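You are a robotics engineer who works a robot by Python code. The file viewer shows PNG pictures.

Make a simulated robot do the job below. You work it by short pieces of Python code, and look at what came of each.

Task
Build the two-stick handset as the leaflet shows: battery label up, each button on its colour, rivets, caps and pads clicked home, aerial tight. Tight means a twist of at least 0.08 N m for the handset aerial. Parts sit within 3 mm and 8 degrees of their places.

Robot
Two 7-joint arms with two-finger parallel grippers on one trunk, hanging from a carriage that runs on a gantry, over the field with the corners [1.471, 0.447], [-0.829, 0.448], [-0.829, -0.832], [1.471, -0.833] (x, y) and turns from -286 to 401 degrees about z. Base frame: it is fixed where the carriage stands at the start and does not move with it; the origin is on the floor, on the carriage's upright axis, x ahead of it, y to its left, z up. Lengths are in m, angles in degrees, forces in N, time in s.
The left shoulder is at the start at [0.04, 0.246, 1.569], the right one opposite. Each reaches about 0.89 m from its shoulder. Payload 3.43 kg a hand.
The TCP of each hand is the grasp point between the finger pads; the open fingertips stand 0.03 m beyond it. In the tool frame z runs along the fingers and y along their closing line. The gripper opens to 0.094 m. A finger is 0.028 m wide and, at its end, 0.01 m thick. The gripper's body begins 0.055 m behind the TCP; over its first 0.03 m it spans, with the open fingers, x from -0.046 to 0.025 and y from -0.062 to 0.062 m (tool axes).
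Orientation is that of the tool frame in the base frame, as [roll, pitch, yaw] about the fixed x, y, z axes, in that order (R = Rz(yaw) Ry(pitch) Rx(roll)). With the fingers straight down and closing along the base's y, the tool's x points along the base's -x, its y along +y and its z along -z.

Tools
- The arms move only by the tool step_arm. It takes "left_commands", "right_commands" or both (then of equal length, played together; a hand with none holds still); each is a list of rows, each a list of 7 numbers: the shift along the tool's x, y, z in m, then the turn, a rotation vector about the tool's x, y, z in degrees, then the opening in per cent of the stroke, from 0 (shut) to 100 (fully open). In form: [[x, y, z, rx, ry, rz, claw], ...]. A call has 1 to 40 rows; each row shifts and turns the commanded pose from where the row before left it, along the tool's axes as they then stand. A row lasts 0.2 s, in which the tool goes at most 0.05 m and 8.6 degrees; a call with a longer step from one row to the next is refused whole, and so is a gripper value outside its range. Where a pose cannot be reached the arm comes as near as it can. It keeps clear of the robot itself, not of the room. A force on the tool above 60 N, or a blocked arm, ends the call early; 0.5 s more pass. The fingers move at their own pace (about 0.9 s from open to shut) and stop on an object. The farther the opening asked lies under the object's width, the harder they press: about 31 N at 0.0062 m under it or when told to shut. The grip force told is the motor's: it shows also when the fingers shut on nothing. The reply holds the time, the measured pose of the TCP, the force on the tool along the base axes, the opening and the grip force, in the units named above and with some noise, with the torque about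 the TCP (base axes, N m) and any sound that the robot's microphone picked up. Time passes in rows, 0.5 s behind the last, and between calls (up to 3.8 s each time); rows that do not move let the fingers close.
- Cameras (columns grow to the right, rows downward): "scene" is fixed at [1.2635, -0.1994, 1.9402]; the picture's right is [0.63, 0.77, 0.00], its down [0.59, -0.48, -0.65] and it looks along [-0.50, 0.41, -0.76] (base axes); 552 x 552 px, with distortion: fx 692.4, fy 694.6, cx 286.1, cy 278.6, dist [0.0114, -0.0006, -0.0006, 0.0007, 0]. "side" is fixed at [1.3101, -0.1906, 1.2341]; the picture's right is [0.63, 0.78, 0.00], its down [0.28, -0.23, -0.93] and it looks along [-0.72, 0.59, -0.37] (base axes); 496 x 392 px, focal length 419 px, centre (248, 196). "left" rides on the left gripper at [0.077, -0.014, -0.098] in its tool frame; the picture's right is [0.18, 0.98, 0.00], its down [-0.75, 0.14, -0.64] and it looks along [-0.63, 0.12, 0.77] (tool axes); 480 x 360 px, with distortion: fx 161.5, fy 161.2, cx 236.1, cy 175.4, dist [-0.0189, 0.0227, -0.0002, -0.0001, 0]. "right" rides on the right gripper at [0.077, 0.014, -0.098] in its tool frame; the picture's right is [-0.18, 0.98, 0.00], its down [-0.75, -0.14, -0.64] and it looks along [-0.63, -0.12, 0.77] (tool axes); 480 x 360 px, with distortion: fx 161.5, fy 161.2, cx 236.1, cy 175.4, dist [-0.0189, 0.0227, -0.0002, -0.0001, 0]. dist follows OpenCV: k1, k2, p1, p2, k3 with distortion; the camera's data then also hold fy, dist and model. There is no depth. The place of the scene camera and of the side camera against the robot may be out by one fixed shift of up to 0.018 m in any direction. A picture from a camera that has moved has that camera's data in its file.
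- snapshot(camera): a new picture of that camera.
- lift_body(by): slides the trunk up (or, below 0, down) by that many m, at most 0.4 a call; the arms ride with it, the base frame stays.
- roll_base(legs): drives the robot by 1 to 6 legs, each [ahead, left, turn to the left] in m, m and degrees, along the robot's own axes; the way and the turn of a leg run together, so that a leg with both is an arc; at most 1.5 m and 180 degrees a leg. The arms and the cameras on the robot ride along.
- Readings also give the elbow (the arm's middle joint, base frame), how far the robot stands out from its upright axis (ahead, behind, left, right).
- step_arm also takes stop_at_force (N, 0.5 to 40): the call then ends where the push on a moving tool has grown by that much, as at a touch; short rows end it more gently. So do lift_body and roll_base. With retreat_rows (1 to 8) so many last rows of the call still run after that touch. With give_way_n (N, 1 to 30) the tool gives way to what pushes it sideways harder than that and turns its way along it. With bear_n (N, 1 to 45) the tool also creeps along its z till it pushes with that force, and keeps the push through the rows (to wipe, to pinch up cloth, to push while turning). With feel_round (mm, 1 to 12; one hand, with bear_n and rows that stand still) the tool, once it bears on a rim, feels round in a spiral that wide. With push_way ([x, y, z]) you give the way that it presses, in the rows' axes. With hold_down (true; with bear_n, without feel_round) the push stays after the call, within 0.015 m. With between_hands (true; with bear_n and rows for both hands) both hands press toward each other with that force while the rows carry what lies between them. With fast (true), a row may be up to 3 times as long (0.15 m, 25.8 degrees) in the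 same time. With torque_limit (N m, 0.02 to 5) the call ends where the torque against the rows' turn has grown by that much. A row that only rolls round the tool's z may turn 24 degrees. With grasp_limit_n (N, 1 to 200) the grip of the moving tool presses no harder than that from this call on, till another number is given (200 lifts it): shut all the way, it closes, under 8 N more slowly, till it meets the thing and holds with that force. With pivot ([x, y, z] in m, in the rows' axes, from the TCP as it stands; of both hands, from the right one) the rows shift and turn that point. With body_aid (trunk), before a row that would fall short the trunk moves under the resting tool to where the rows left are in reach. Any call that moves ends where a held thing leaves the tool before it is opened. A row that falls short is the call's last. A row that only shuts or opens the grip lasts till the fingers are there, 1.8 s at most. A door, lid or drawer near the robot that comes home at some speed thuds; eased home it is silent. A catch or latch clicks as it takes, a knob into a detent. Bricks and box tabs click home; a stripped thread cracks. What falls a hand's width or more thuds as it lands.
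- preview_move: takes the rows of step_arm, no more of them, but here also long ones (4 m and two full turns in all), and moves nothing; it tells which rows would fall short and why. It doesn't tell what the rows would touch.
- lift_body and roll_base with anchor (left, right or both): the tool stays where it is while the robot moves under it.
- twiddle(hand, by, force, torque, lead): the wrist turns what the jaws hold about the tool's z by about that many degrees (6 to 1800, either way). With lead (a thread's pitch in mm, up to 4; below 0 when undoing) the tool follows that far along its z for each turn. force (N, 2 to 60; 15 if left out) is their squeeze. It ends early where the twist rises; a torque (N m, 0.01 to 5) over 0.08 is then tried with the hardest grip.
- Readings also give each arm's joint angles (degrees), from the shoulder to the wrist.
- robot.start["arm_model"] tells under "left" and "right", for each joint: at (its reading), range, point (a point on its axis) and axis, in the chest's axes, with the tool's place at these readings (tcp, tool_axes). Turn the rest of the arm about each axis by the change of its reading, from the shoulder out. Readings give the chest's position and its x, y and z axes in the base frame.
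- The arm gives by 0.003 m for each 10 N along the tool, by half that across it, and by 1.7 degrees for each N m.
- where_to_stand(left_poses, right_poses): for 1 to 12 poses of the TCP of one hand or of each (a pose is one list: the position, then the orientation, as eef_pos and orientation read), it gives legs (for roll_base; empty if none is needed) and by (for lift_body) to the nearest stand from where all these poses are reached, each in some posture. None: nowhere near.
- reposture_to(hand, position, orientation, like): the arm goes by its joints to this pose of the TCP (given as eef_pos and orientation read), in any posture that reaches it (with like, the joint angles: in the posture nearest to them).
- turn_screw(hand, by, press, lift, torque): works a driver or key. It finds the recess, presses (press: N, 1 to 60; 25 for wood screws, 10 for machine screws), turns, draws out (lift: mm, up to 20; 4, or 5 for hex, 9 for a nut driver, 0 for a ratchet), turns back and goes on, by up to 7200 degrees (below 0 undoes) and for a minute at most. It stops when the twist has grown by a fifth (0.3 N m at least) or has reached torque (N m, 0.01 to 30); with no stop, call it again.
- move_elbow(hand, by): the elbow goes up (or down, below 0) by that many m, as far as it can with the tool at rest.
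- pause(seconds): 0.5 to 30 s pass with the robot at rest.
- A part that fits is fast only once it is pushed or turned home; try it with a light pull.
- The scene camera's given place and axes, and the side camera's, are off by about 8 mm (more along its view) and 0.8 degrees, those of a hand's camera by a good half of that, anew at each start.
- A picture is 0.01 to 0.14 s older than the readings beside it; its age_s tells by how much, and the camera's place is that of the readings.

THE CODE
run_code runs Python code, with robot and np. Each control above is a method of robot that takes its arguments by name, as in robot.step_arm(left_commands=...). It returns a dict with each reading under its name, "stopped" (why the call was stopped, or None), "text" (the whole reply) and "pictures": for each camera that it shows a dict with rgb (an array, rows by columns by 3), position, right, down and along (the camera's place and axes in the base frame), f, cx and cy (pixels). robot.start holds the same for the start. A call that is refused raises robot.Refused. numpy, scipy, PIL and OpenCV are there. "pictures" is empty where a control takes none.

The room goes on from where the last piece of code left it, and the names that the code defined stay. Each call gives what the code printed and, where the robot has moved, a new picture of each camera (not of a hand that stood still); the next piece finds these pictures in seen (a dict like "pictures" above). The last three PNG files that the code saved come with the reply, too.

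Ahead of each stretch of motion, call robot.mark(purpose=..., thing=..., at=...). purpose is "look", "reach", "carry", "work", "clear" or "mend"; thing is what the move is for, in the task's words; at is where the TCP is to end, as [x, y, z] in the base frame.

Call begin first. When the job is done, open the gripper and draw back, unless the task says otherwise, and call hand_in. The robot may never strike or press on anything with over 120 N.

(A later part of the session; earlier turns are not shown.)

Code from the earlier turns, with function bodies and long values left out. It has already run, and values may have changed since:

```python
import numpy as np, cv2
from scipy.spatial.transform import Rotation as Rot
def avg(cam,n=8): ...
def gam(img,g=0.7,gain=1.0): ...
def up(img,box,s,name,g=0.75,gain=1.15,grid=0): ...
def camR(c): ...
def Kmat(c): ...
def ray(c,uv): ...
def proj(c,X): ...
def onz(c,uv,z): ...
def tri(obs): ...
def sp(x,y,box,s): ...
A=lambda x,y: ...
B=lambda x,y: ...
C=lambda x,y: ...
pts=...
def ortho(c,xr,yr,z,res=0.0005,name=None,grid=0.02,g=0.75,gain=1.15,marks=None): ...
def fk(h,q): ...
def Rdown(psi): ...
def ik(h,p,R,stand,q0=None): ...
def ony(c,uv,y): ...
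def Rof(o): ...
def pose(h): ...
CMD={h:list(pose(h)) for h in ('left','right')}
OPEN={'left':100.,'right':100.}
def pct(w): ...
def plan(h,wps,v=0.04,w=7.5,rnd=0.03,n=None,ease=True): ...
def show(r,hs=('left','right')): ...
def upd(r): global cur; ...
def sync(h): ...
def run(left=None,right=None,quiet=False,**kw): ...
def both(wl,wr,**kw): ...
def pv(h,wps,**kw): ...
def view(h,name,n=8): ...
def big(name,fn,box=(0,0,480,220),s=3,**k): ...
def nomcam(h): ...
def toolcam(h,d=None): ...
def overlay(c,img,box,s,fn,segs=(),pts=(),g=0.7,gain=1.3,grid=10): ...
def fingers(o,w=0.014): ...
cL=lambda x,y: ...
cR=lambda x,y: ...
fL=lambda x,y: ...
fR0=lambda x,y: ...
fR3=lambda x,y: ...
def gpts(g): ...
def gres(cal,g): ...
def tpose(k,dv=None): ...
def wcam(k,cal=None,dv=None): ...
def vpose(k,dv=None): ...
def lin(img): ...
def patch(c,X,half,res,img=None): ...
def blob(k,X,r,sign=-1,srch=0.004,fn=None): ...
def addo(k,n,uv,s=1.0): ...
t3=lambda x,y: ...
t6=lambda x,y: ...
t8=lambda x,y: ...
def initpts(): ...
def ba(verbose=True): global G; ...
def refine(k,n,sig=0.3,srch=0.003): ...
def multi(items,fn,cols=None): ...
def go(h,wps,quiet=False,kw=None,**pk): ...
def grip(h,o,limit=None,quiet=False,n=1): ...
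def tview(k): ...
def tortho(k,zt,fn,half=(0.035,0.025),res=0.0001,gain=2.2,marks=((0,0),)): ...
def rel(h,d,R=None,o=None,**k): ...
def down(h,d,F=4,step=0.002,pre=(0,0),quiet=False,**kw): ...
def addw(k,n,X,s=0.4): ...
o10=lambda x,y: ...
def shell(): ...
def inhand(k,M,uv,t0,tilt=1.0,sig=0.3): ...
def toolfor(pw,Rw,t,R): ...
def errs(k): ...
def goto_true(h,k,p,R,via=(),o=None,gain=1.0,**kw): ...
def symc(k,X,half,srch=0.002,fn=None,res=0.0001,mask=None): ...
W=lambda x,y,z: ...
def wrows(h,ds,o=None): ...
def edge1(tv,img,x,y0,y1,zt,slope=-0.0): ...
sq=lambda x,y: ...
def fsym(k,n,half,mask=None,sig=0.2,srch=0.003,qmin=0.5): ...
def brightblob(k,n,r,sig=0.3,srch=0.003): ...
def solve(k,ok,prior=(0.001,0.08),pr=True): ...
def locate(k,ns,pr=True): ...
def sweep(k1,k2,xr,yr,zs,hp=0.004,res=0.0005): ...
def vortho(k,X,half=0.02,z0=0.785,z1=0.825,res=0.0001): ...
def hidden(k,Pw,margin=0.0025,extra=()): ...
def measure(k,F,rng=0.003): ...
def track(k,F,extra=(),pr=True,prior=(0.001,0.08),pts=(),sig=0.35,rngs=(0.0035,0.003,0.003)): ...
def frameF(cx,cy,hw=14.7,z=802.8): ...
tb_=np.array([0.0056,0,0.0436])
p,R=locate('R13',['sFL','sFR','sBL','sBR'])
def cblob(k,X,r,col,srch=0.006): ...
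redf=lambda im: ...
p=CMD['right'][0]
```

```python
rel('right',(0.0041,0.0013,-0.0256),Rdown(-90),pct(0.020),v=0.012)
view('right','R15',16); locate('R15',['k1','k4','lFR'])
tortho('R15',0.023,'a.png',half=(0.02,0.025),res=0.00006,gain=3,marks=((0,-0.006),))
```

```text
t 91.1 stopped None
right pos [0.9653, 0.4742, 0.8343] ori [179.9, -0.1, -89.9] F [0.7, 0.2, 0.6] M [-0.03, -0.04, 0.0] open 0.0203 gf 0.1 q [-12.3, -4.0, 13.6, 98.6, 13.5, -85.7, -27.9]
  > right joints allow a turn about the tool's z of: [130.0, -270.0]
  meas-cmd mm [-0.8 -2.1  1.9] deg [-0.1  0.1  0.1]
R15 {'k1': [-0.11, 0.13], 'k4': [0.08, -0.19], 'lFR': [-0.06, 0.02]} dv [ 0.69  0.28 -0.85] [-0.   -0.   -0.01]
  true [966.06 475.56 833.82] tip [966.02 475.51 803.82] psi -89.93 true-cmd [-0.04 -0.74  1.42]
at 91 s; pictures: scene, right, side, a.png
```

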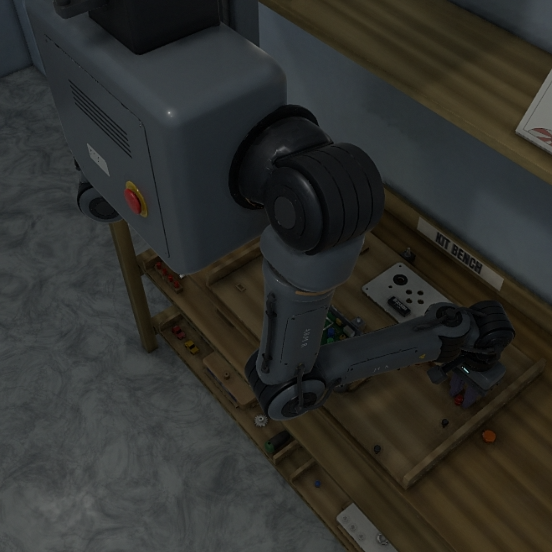

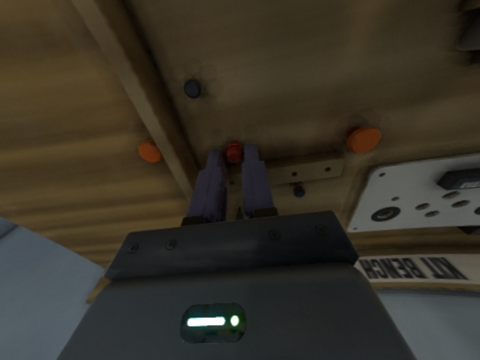

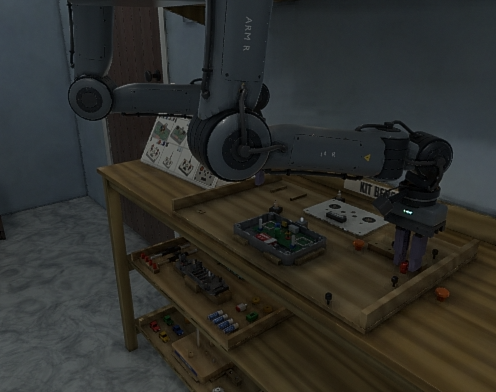

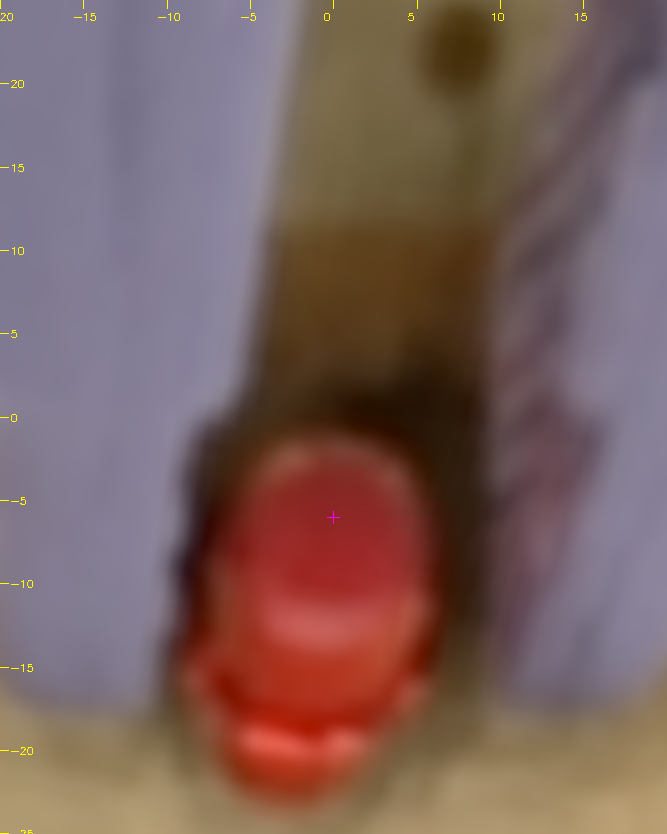

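```python
grip('right',0,28,quiet=True)
robot.mark(purpose='carry',thing='red button',at=[0.7386,0.3869,0.8455])
tb_=np.array([0.0067,0,0.0434]); PIN=W(17,12.4,801.5)
p=CMD['right'][0]; tg=W(17,12.4+6.7,856)
go('right',[((p[0],p[1],0.885),None,None),((tg[0]+0.008,tg[1]+0.003,0.885),Rdown(-90),None),(tg+[0.0002,0.0009,-0.001],Rdown(-90),None)],rnd=0.012,v=0.03)
view('right','R16',16); p,R=locate('R16',['sFL','sFR','sBL','sBR']); d=p+R@tb_-PIN; print('button bottom - pin',np.round(d*1000,2))
tortho('R16',0.023,'a.png',half=(0.02,0.028),res=0.00007,gain=3,marks=((0,-0.006),))
```

```text
t 94.9 stopped None
right pos [0.74, 0.3852, 0.8562] ori [179.9, -0.2, -89.9] F [-0.5, 0.0, -0.2] M [-0.02, -0.01, -0.01] open 0.0111 gf 30.5 q [-18.9, 13.2, -37.0, 109.9, 23.0, -86.9, 15.7]
  > right joints allow a turn about the tool's z of: [210.0, -270.0]
  meas-cmd mm [ 1.2 -2.6  1.2] deg [-0.2  0.1  0.1]
R16 {'sFL': [-0.08, 0.07], 'sFR': [-0.07, -0.1], 'sBL': [0.13, -0.09], 'sBR': [0.19, 0.07]} dv [-0.3   0.05 -0.34] [ 0.   -0.    0.01]
  true [738.2  385.35 855.54] tip [738.16 385.22 825.55] psi -89.95 true-cmd [-0.55 -2.49  0.54]
button bottom - pin [-0.42 -1.76 10.67]
at 95 s; pictures: scene, right, side, a.png
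```

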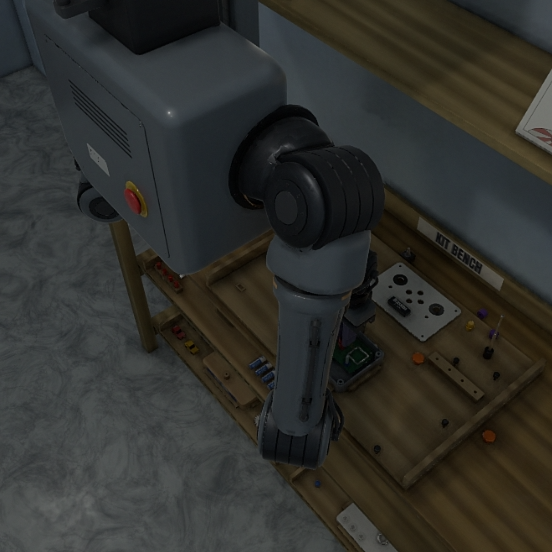

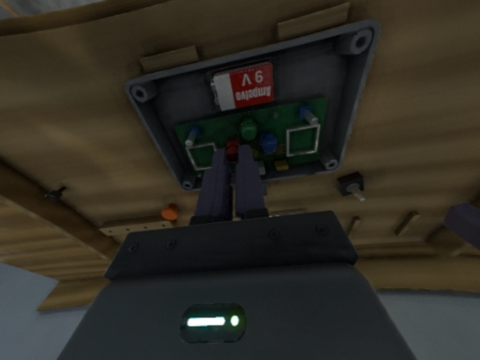

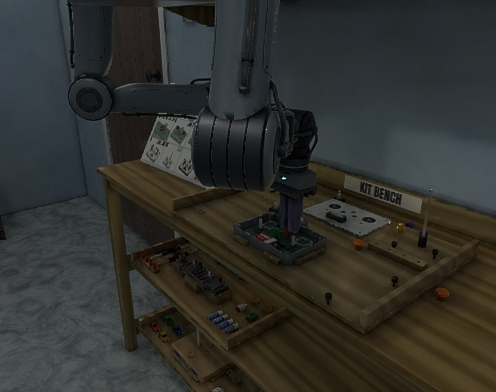

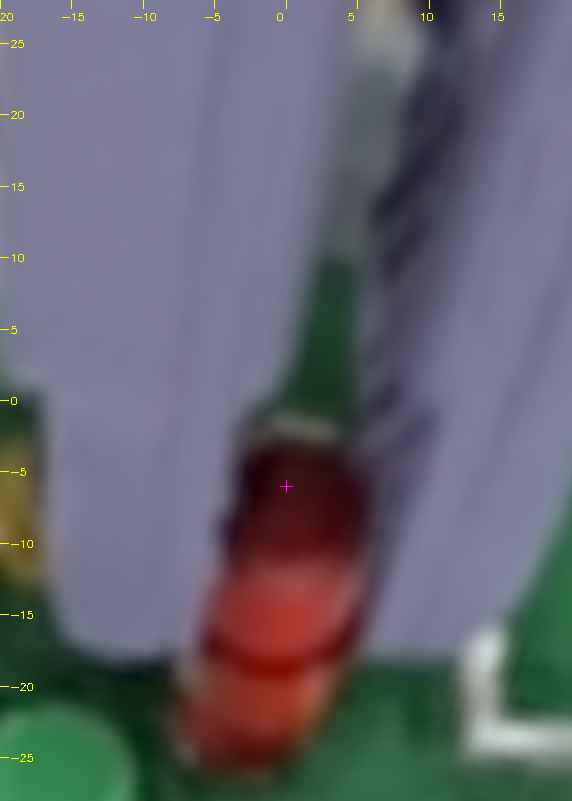

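```python
tb_=np.array([0.0070,0,0.0434])
run(right=wrows('right',[(0.0003,0.0023,-0.001),(0,0,-0.0005)]+[(0,0,-0.0015)]*8),stop_at_force=3)
view('right','R17',16); p,R=locate('R17',['sFL','sFR','sBL','sBR']); d=p+R@tb_-PIN; print('button bottom - pin',np.round(d*1000,2))
```

```text
t 96.4 stopped stopped in row 5 (right hand): the force on the tool changed by as much as was asked; the commanded pose now lies on the row's line, as far along as the tool got
right pos [0.7387, 0.389, 0.8516] ori [179.9, -0.2, -89.9] F [0.1, 0.9, 0.1] M [-0.01, 0.03, -0.02] open 0.0111 gf 31.1 q [-18.9, 12.7, -36.3, 109.3, 22.7, -86.6, 15.2]
  > right joints allow a turn about the tool's z of: [210.0, -280.0]
  > stopped in row 5 (right hand): the force on the tool changed by as much as was asked; the commanded pose now lies on the row's line, as far along as the tool got
  meas-cmd mm [0. 0. 0.] deg [0. 0. 0.]
R17 {'sFL': [-0.05, 0.14], 'sFR': [-0.12, -0.21], 'sBL': [0.1, -0.07], 'sBR': [0.01, 0.08]} dv [ 1.13 -0.51  0.02] [ 0.   -0.01 -0.02]
  true [739.03 388.16 852.56] tip [739.   388.04 822.56] psi -89.9 true-cmd [ 0.33 -0.84  0.96]
button bottom - pin [0.43 0.75 7.69]
at 96 s; pictures: scene, side
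```

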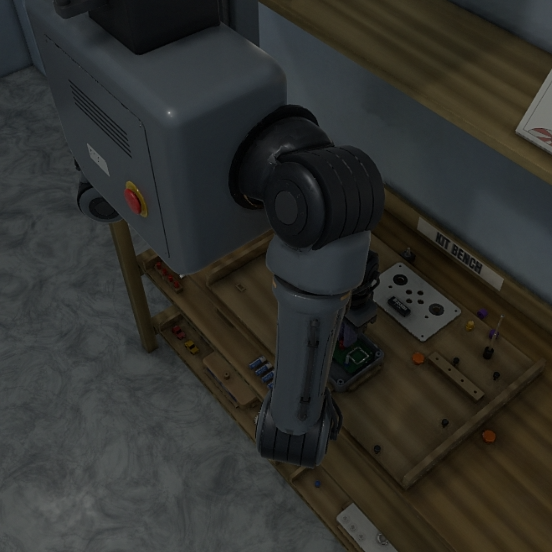

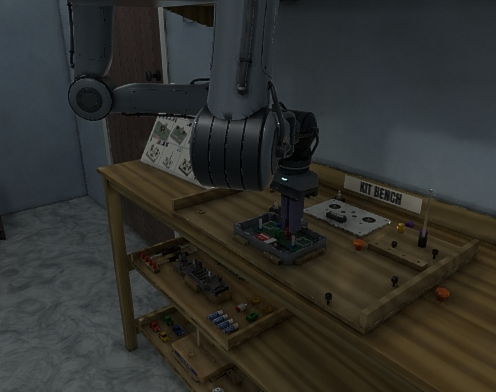

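```python
robot.mark(purpose='work',thing='red button',at=[0.7386,0.3872,0.8455])
r=run(right=[[0,0,0,0,0,0,0]]*3,bear_n=6,feel_round=2)
view('right','R18',16); p,R=locate('R18',['sFL','sFR','sBL','sBR']); print('button bottom - pin',np.round((p+R@tb_-PIN)*1000,2))
multi([(k,(0.84,0.96),(0.565,0.68),z,0.00025,dict(grid=0.01)) for z in(0.7905,0.805) for k in('S0','D0')],'b.png',2)
print('aerial',tri([(wcam('S0'),pts['aerial top'][0]),(wcam('D0'),pts['aerial top'][1])]))
for n in('yellow','purple1','purple2','orange1','orange2','rivet a','rivet b','rivet c','rivet d','stick1 top','stick2 top'): print(n,np.round(tri([(wcam('S0'),pts[n][0]),(wcam('D0'),pts[n][1])])[0]*1000,1))
```

```text
t 114.1 stopped None
right pos [0.7368, 0.3888, 0.8457] ori [-179.6, -0.3, -89.4] F [-0.4, -2.4, 6.8] M [-0.14, 0.02, 0.02] open 0.0111 gf 30.6 q [-18.6, 12.2, -36.4, 107.7, 22.0, -85.8, 15.3]
  > right joints allow a turn about the tool's z of: [150.0, -350.0]
  > the right tool went since the first touch: [-0.0018, 0.0, -0.0001]
  meas-cmd mm [0. 0. 0.] deg [0. 0. 0.]
R18 {'sFL': [-0.03, 0.12], 'sFR': [-0.14, -0.17], 'sBL': [0.06, -0.16], 'sBR': [0.14, 0.03]} dv [ 0.42 -0.83 -0.53] [-0.   -0.01 -0.01]
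  true [737.15 387.79 845.67] tip [737.29 387.61 815.67] psi -89.42 true-cmd [ 0.35 -1.01 -0.03]
button bottom - pin [-1.14  0.3   0.81]
aerial (array([0.93081709, 0.59577546, 0.91717368]), [array([0.2, 0. ]), array([-0.2, -0. ])])
yellow [864.7 618.5 799.8]
purple1 [856.  670.5 788.5]
purple2 [908.1 640.5 797.7]
orange1 [854.8 474.7 807.3]
orange2 [1048.5  457.5  796.4]
rivet a [941.8 279.2 806.9]
rivet b [982.8 410.6 807.4]
rivet c [976.7 562.1 806. ]
rivet d [905.6 527.7 806.3]
stick1 top [601.3 470.2 820.2]
stick2 top [642.1 668.5 810.3]
at 114 s; pictures: scene, right, side, b.png
```

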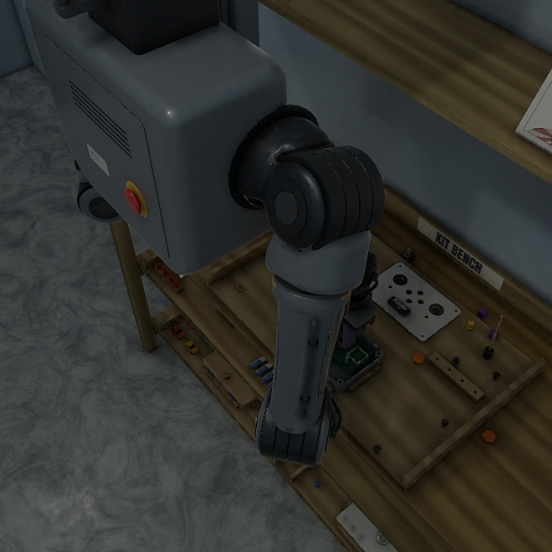

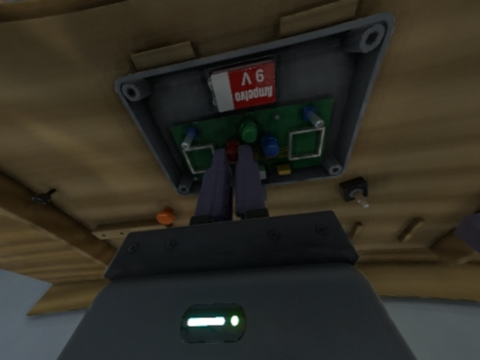

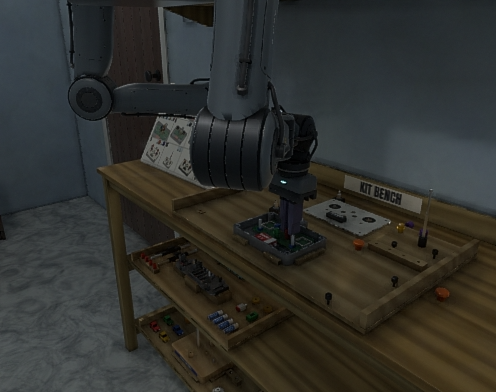

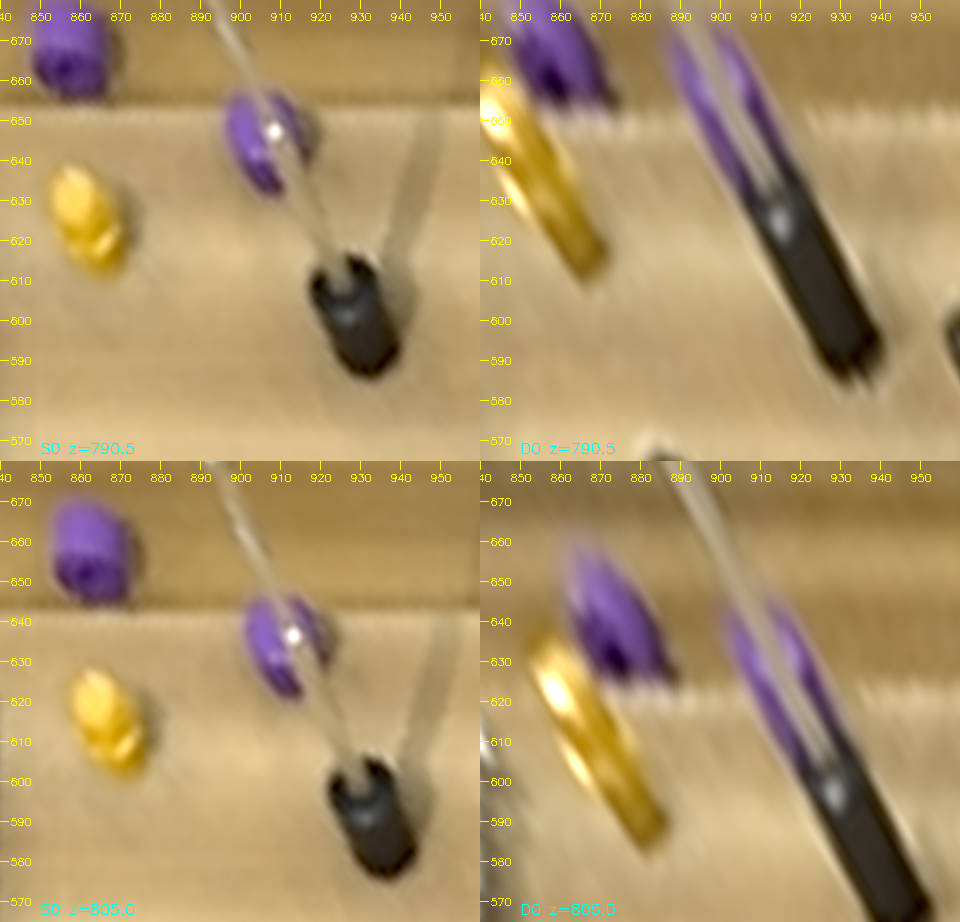

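```python
robot.mark(purpose='clear',thing='red button',at=[0.7383,0.3875,0.885])
run(right=wrows('right',[(0.0011,0,0.0015)])+[[0,0,0,0,0,0,pct(0.018)]])
robot.mark(purpose='reach',thing='yellow button',at=[0.8648,0.6255,0.86])
p=CMD['right'][0]
go('right',[((p[0],p[1],0.888),None,None),((0.855,0.615,0.888),Rdown(-90),pct(0.024)),((0.8635,0.627,0.862),Rdown(-90),None)],rnd=0.015)
view('right','R19',20); locate('R19',['lFR','lBR','lsR'])
big('R19','a.png',gain=1.8)
multi([('R19',(0.84,0.93),(0.595,0.69),z,0.00014) for z in(0.811,0.788)],'c.png',2)
```

```text
t 115.0 stopped None
right pos [0.737, 0.3895, 0.8461] ori [-180.0, 0.0, -90.7] F [-0.7, -0.7, 0.9] M [-0.02, 0.01, -0.01] open 0.0179 gf 0.0 q [-18.9, 12.0, -36.0, 107.9, 22.4, -85.3, 15.7]
  > right joints allow a turn about the tool's z of: [220.0, -350.0]
  meas-cmd mm [-0.9  0.7 -1.1] deg [ 0.3  0.4 -1.3]
t 117.5 stopped None
right pos [0.8685, 0.625, 0.8605] ori [179.7, 0.1, -91.1] F [-0.2, 0.6, 0.4] M [0.03, 0.0, -0.01] open 0.0237 gf 0.1 q [9.5, -1.2, -2.4, 78.9, 11.7, -88.3, -8.4]
  > right joints allow a turn about the tool's z of: [130.0, -320.0]
  meas-cmd mm [ 5.  -2.  -1.5] deg [ 0.1  0.3 -1.1]
R19 {'lFR': [0.3, -2.17], 'lBR': [-0.02, 0.08], 'lsR': [-0.39, 0.41]} dv [-0.02 -0.11  0.66] [-0.01  0.   -0.03]
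  true [868.39 624.39 860.97] tip [868.14 624.4  830.97] psi -91.09 true-cmd [ 4.89 -2.61 -1.03]
at 117 s; pictures: scene, right, side, a.png, c.png
```

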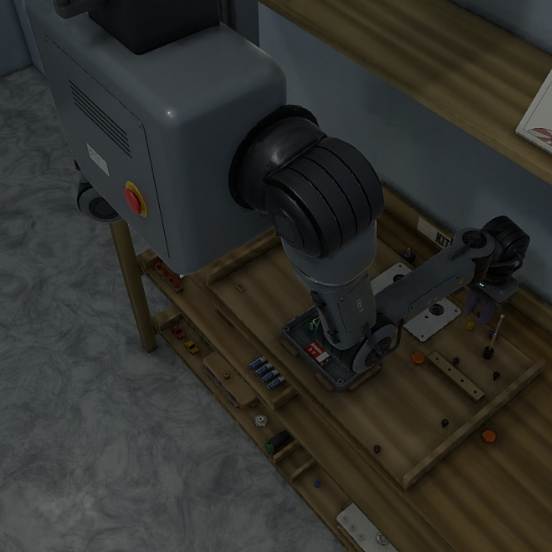

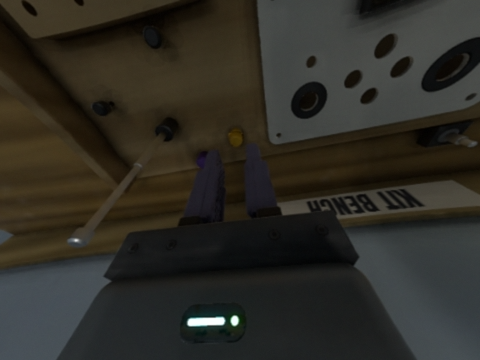

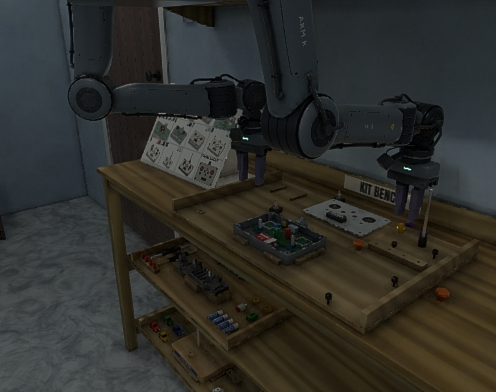

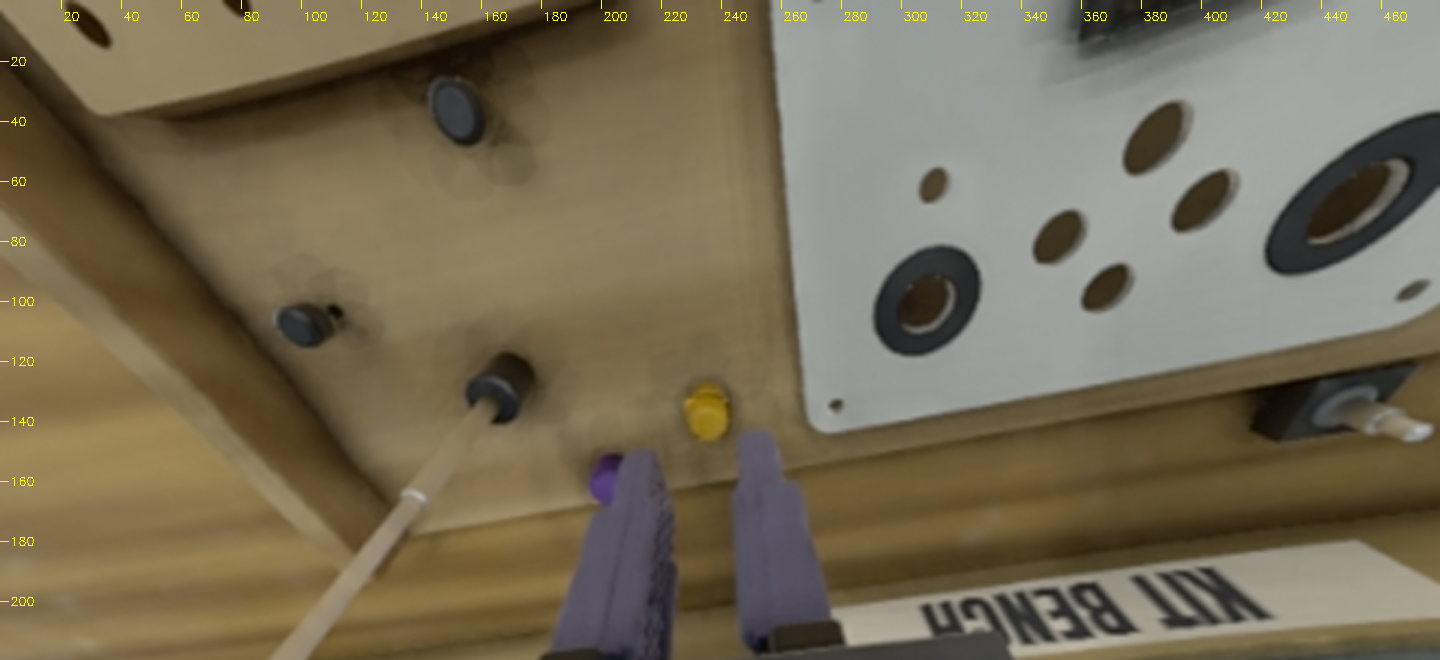

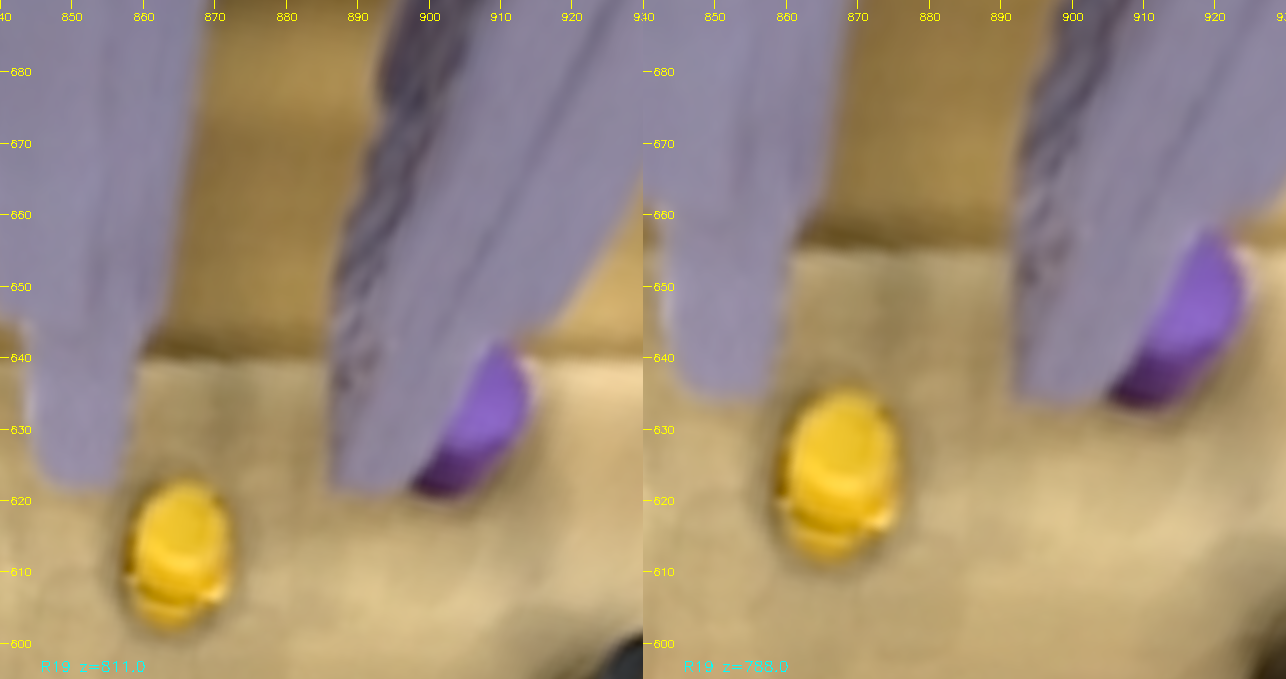

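```python
sync('right')
rel('right',(-0.0028,-0.0014,-0.0268),Rdown(-90),pct(0.020),v=0.012)
view('right','R20',20); locate('R20',['lBR','lsR'])
tortho('R20',0.023,'a.png',half=(0.02,0.025),res=0.00006,gain=3,marks=((0,-0.006),))
big('R20','b.png',gain=1.8)
```

```text
t 118.6 stopped None
right pos [0.8661, 0.6239, 0.8341] ori [-179.6, 0.2, -90.1] F [-0.6, 0.5, 0.7] M [0.0, -0.01, 0.01] open 0.0199 gf 0.0 q [10.2, -1.4, -2.8, 73.7, 11.2, -83.7, -8.3]
  > right joints allow a turn about the tool's z of: [90.0, -320.0]
  meas-cmd mm [0.4 0.3 0.4] deg [ 0.2 -0.4 -0.1]
R20 {'lBR': [-0.33, -0.21], 'lsR': [0.18, 0.2]} dv [ 0.45  0.84 -0.2 ] [-0.    0.   -0.02]
  true [865.52 624.79 833.52] tip [865.69 624.9  803.52] psi -90.17 true-cmd [-0.18  1.19 -0.18]
at 119 s; pictures: scene, right, side, a.png, b.png
```

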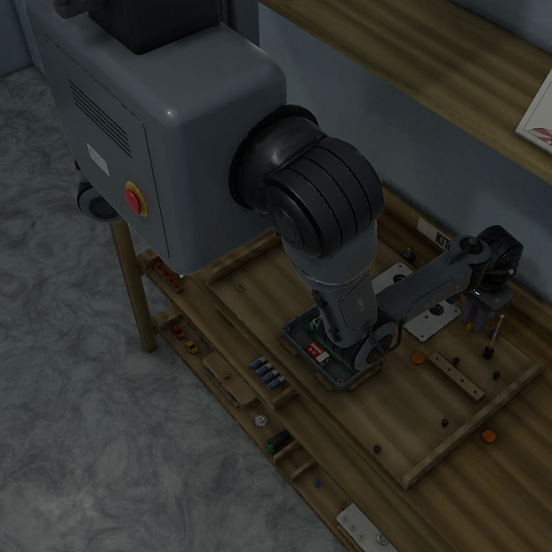

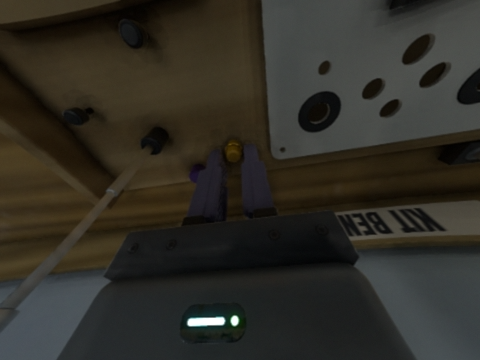

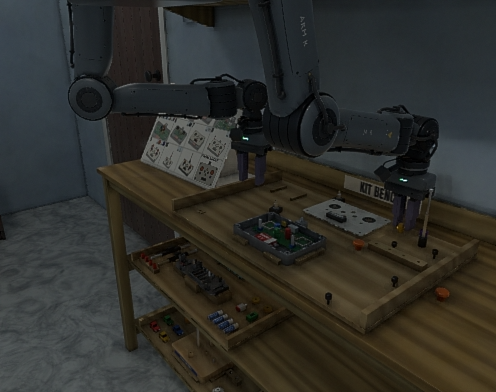

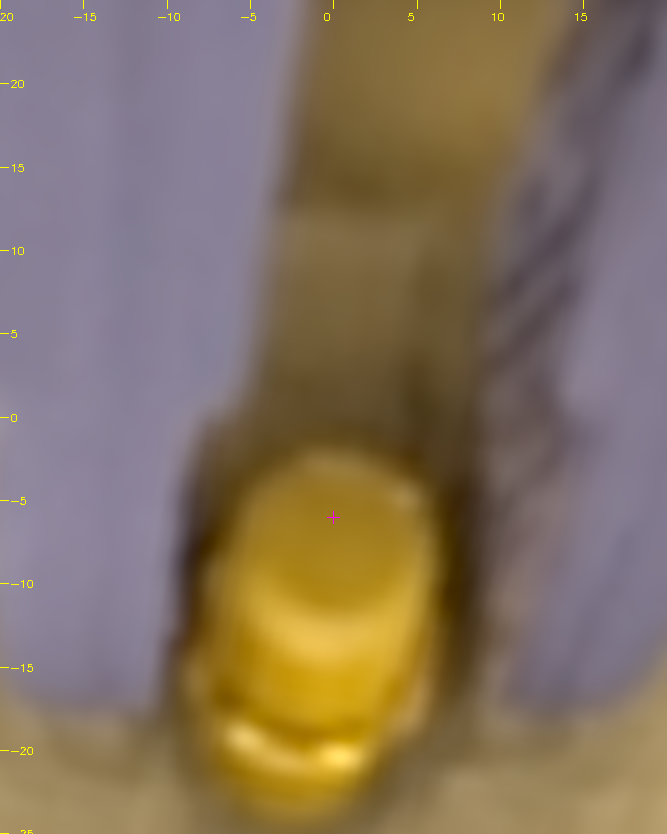

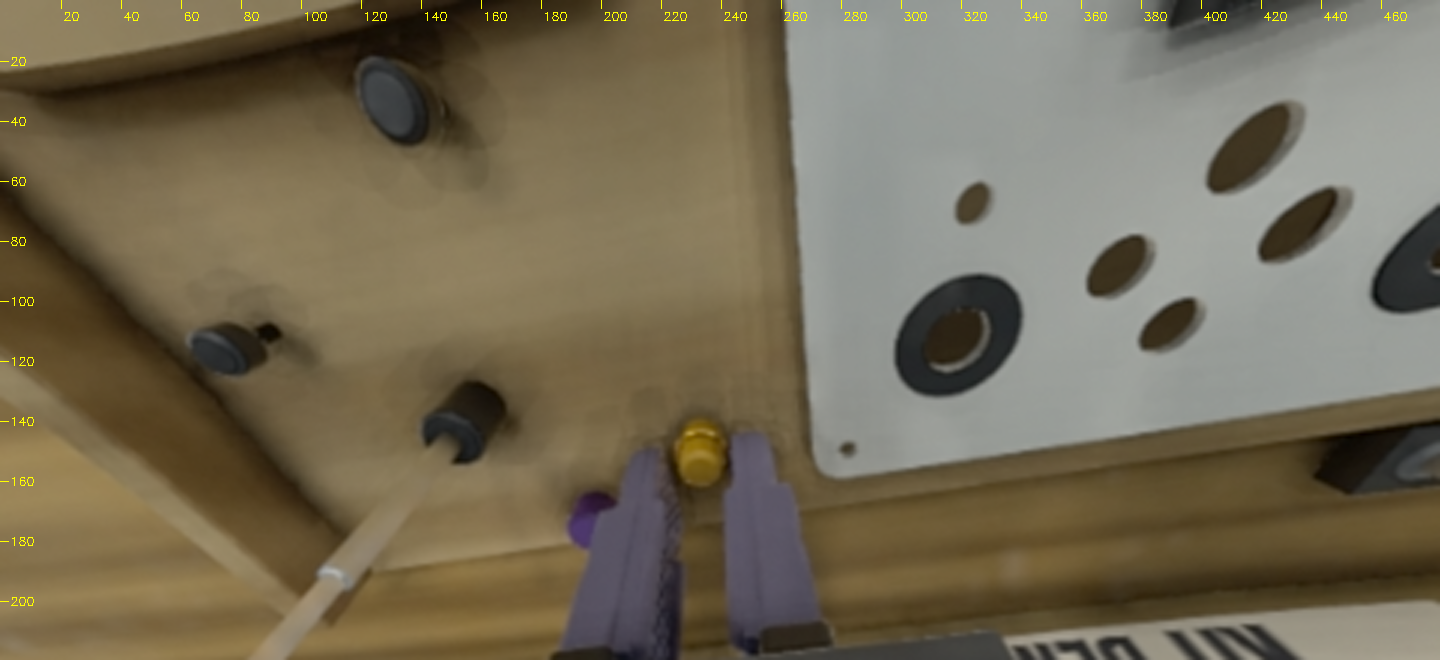

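```python
def run(left=None,right=None,quiet=False,**kw):
    a={}
    if left: a['left_commands']=left
    if right: a['right_commands']=right
    r=upd(robot.step_arm(**a,**kw))
    for h,rows in (('left',left),('right',right)):
        if not rows: continue
        p,R=CMD[h]; turn=sum(np.linalg.norm(x[3:6]) for x in rows)
        for x in rows:
            p=p+R@np.array(x[:3]); R=R@Rot.from_rotvec(np.radians(x[3:6])).as_matrix()
        CMD[h]=[p,R]; OPEN[h]=rows[-1][6]
        if 'now the measured one' in r['text'] or (r['stopped'] and turn>1): sync(h)
        elif r['stopped'] or 'bear_n' in kw: CMD[h]=[pose(h)[0],R]
    if not quiet:
        hs=[h for h,x in (('left',left),('right',right)) if x]
        show(r,hs)
        for h in hs: print('  meas-cmd mm',np.round((pose(h)[0]-CMD[h][0])*1000,1),'deg',np.round(np.degrees(Rot.from_matrix(pose(h)[1]@CMD[h][1].T).as_rotvec()),2))
    return r
grip('right',0,28,quiet=True)
robot.mark(purpose='carry',thing='yellow button',at=[0.7215,0.4047,0.845])
tb_=np.array([0.0076,0,0.0431]); PIN=W(0,29.5,801.5)
p=CMD['right'][0]; tg=W(0,29.5+7.6,855)
go('right',[((p[0]-0.002,p[1],0.885),None,None),((tg[0]+0.004,tg[1]+0.007,0.885),Rdown(-90),None),(tg+[0,0,0],Rdown(-90),None)],rnd=0.012,v=0.03)
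view('right','R21',16); p,R=locate('R21',['sFL','sFR','sBL','sBR']); d=p+R@tb_-PIN; print('button bottom - pin',np.round(d*1000,2))
tortho('R21',0.023,'a.png',half=(0.02,0.028),res=0.00007,gain=3,marks=((0,-0.006),))
multi([('R21',(0.625,0.82),(0.305,0.435),0.8225,0.00018,dict(marks=[W(0,-5,807),W(17,12,807),W(-17,12,807)]))],'b.png')
```

```text
t 122.7 stopped None
right pos [0.7216, 0.4057, 0.8541] ori [-180.0, 0.0, -90.0] F [-0.4, -1.2, -0.1] M [-0.03, 0.01, 0.0] open 0.0106 gf 30.9 q [-15.2, 11.2, -38.1, 106.6, 21.8, -87.6, 17.6]
  > right joints allow a turn about the tool's z of: [210.0, -280.0]
  meas-cmd mm [ 0.1  0.8 -0.9] deg [ 0. -0. -0.]
R21 {'sFL': [0.04, -0.04], 'sFR': [0.01, -0.1], 'sBL': [-0.37, 0.13], 'sBR': [0.09, 0.0]} dv [ 1.04 -0.78 -0.35] [-0.01 -0.   -0.02]
  true [722.1  404.76 853.94] tip [722.09 404.76 823.94] psi -90.06 true-cmd [ 0.58 -0.14 -1.06]
button bottom - pin [ 0.54 -0.15  9.34]
at 123 s; pictures: scene, right, side, a.png, b.png
```

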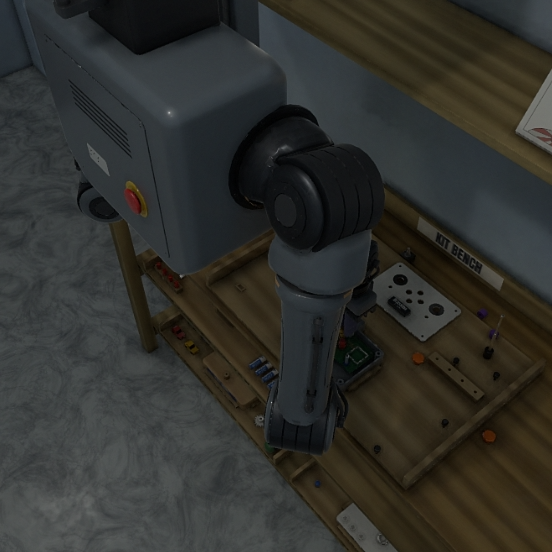

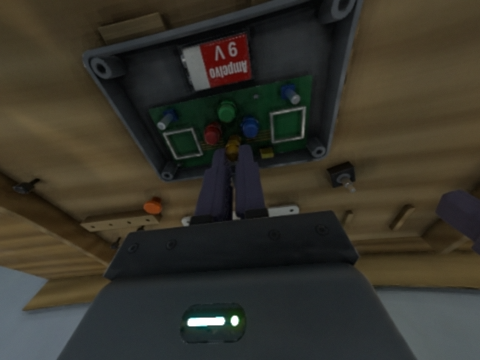

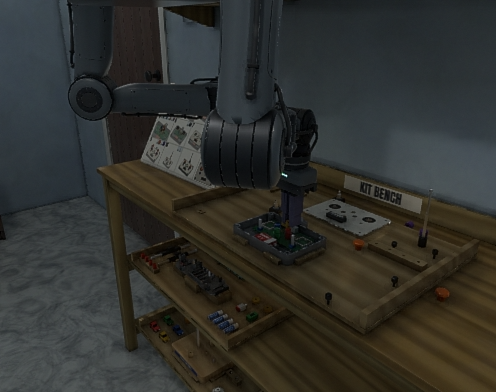

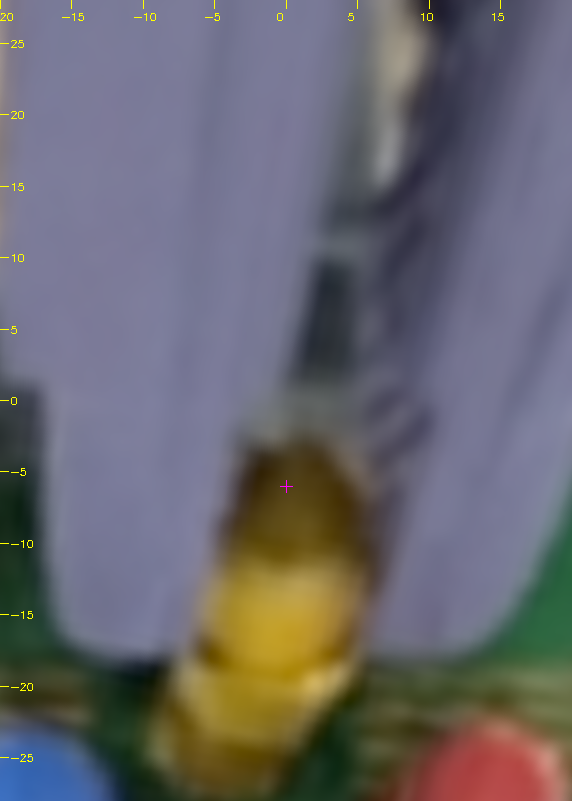

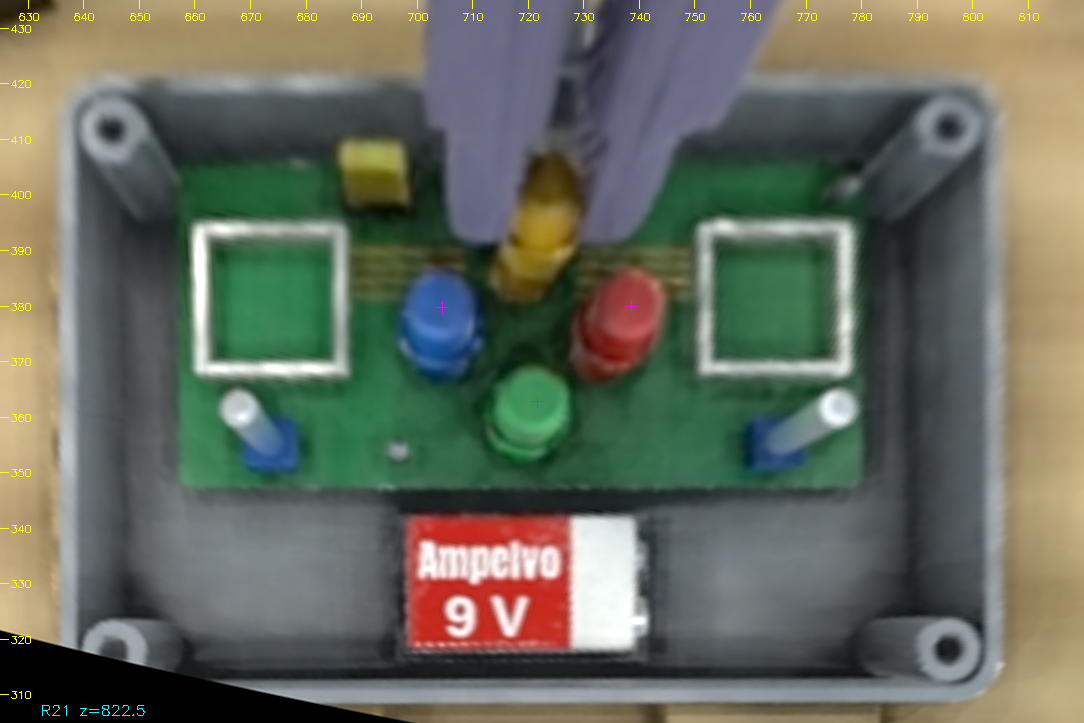

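```python
tb_=np.array([0.0073,0,0.0431])
run(right=wrows('right',[(-0.0008,0.0,-0.0005),(0,0,-0.0005)]+[(0,0,-0.0015)]*8),stop_at_force=6)
view('right','R22',16); p,R=locate('R22',['sFL','sFR','sBL','sBR']); d=p+R@tb_-PIN; print('button bottom - pin',np.round(d*1000,2))
```

```text
t 125.2 stopped stopped in row 10 (right hand): the force on the tool changed by as much as was asked; the commanded pose now lies on the row's line, as far along as the tool got
right pos [0.7197, 0.4056, 0.8443] ori [-180.0, 0.1, -90.0] F [0.0, 0.1, -0.6] M [-0.02, 0.02, -0.01] open 0.0106 gf 31.2 q [-15.3, 10.5, -37.8, 105.0, 21.6, -86.2, 17.3]
  > right joints allow a turn about the tool's z of: [220.0, -350.0]
  > stopped in row 10 (right hand): the force on the tool changed by as much as was asked; the commanded pose now lies on the row's line, as far along as the tool got
  meas-cmd mm [0. 0. 0.] deg [ 0.1 -0.  -0. ]
R22 {'sFL': [-0.03, -0.03], 'sFR': [-0.07, 0.02], 'sBL': [-0.06, -0.1], 'sBR': [0.14, 0.16]} dv [ 0.55 -0.1   0.19] [-0.   -0.01  0.02]
  true [720.37 404.55 845.4 ] tip [720.37 404.55 815.4 ] psi -90.09 true-cmd [ 0.67 -1.05  1.1 ]
button bottom - pin [-1.18 -0.05  0.8 ]
at 125 s; pictures: scene, right, side
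```

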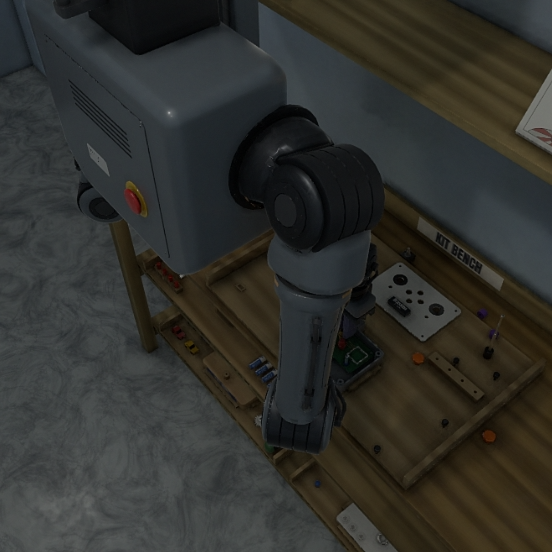

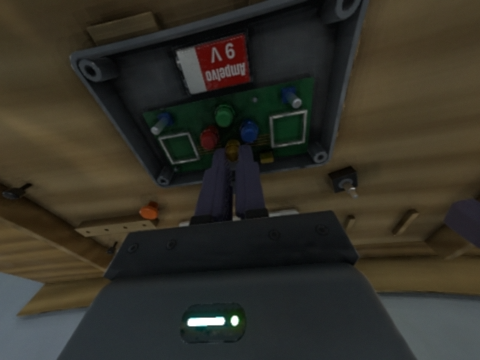

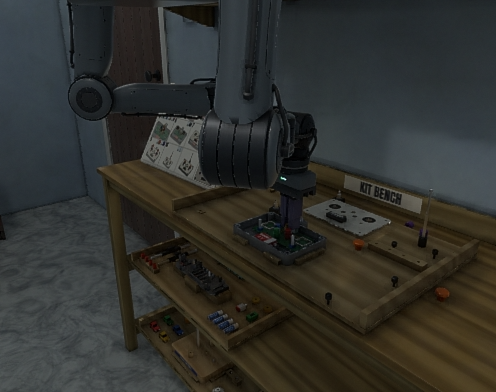

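```python
locate('L29',['sBL','lFL','lBL','lsL'])
multi([(k,(0.58,0.625),(0.448,0.493),0.8005,0.0001) for k in('L29','L15','R21')]+[(k,(0.62,0.67),(0.645,0.69),0.7877,0.00011) for k in('L10','S0','R19')],'a.png',3)
print(pv('left',[((0.642,0.671,0.87),Rdown(-90),None),((0.642,0.671,0.812),None,None)]))
print(pv('right',[((0.72,0.405,0.885),None,None),((0.642,0.671,0.885),Rdown(-90),None),((0.642,0.671,0.812),None,None)]))
```

```text
L29 {'sBL': [-0.25, -0.26], 'lFL': [-0.12, 0.02], 'lBL': [0.46, 0.06], 'lsL': [0.4, 0.41]} dv [ 0.01 -1.38  0.61] [-0.03  0.    0.1 ]
  true [529.66 448.8  889.61] tip [529.6  448.89 859.61] psi -74.09 true-cmd [-0.34 -1.2  -0.39]
(9, 'every row is in reach')
(11, 'every row is in reach')
at 125 s; pictures: scene, side, a.png
```

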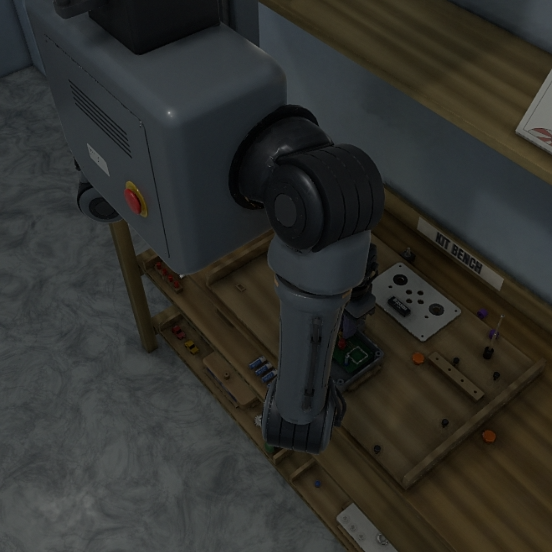

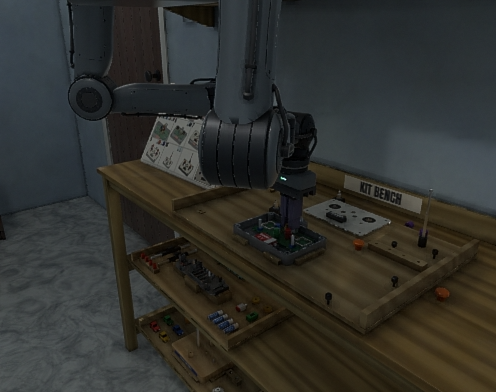

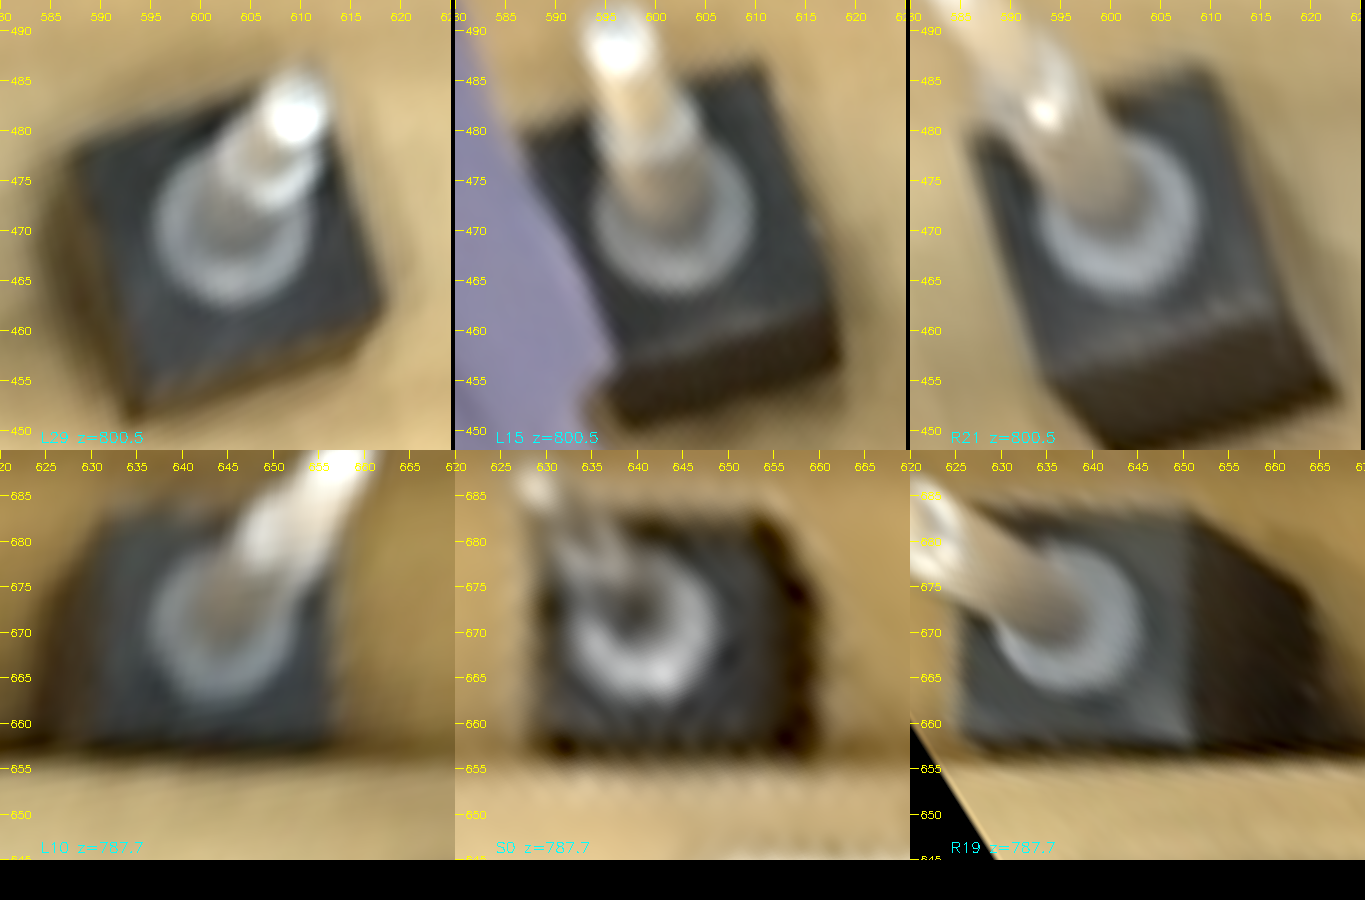

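```python
robot.mark(purpose='clear',thing='yellow button',at=[0.7204,0.4045,0.885])
grip('right',pct(0.018),quiet=True)
robot.mark(purpose='reach',thing='left stick module',at=[0.6023,0.470,0.858])
p=CMD['right'][0]
rl,rr=both([((0.55,0.455,0.89),None,None),((0.595,0.469,0.885),Rdown(-73),None),((0.6025,0.471,0.86),Rdown(-73),pct(0.036))],[((p[0],p[1],0.895),None,None),((0.925,0.40,0.90),Rdown(-90),pct(0.035))],rnd=0.02)
t=robot.preview_move(left_commands=rl,right_commands=rr)['text']; print(t)
if t.startswith('every'):
    run(rl,rr); view('right','R23',16); view('left','L30',16)
    locate('R23',['sFR','sBR','lFR','lFL','k1','k4']); locate('L30',['sBL','lFL','lsL'])
    big('R23','a.png',gain=1.8)
    tortho('L30',vpose('L30')[0][2]-0.8015,'b.png',half=(0.025,0.025),res=0.00007,gain=3)
```

```text
every row is in reach
t 128.5 stopped None
left pos [0.6013, 0.4713, 0.8593] ori [179.8, 0.3, -73.2] F [0.1, 0.4, 0.3] M [0.03, 0.01, -0.01] open 0.0361 gf 0.1 q [-3.1, 3.2, -41.0, 94.5, 19.0, -90.1, 39.2]
right pos [0.9255, 0.3997, 0.9015] ori [-179.9, -0.2, -89.9] F [-0.7, 0.2, 0.7] M [0.02, 0.01, 0.01] open 0.0378 gf 0.1 q [-28.3, -1.5, 4.7, 120.8, 17.1, -92.6, -22.2]
  > left joints allow a turn about the tool's z of: [300.0, -190.0]
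  > right joints allow a turn about the tool's z of: [230.0, -110.0]
  meas-cmd mm [-1.2  0.3 -0.7] deg [ 0.23  0.28 -0.2 ]
  meas-cmd mm [ 0.5 -0.3  1.5] deg [-0.2 -0.1  0.1]
R23 {'sFR': [-0.24, -0.38], 'sBR': [0.06, 0.3], 'lFR': [0.13, 0.38], 'lFL': [-0.31, 0.08], 'k1': [0.29, -1.0], 'k4': [0.14, 0.36]} dv [ 0.61 -0.37  0.09] [ 0.01 -0.03  0.01]
  true [925.59 399.55 901.4 ] tip [925.61 399.48 871.4 ] psi -89.99 true-cmd [ 0.59 -0.45  1.4 ]
L30 {'sBL': [-0.49, -0.31], 'lFL': [0.3, -0.02], 'lsL': [0.34, 0.34]} dv [ 0.87 -1.56 -0.27] [-0.01  0.    0.07]
  true [602.73 469.96 859.2 ] tip [602.57 470.06 829.2 ] psi -73.14 true-cmd [ 0.23 -1.04 -0.8 ]
at 129 s; pictures: scene, right, left, side, a.png, b.png
```

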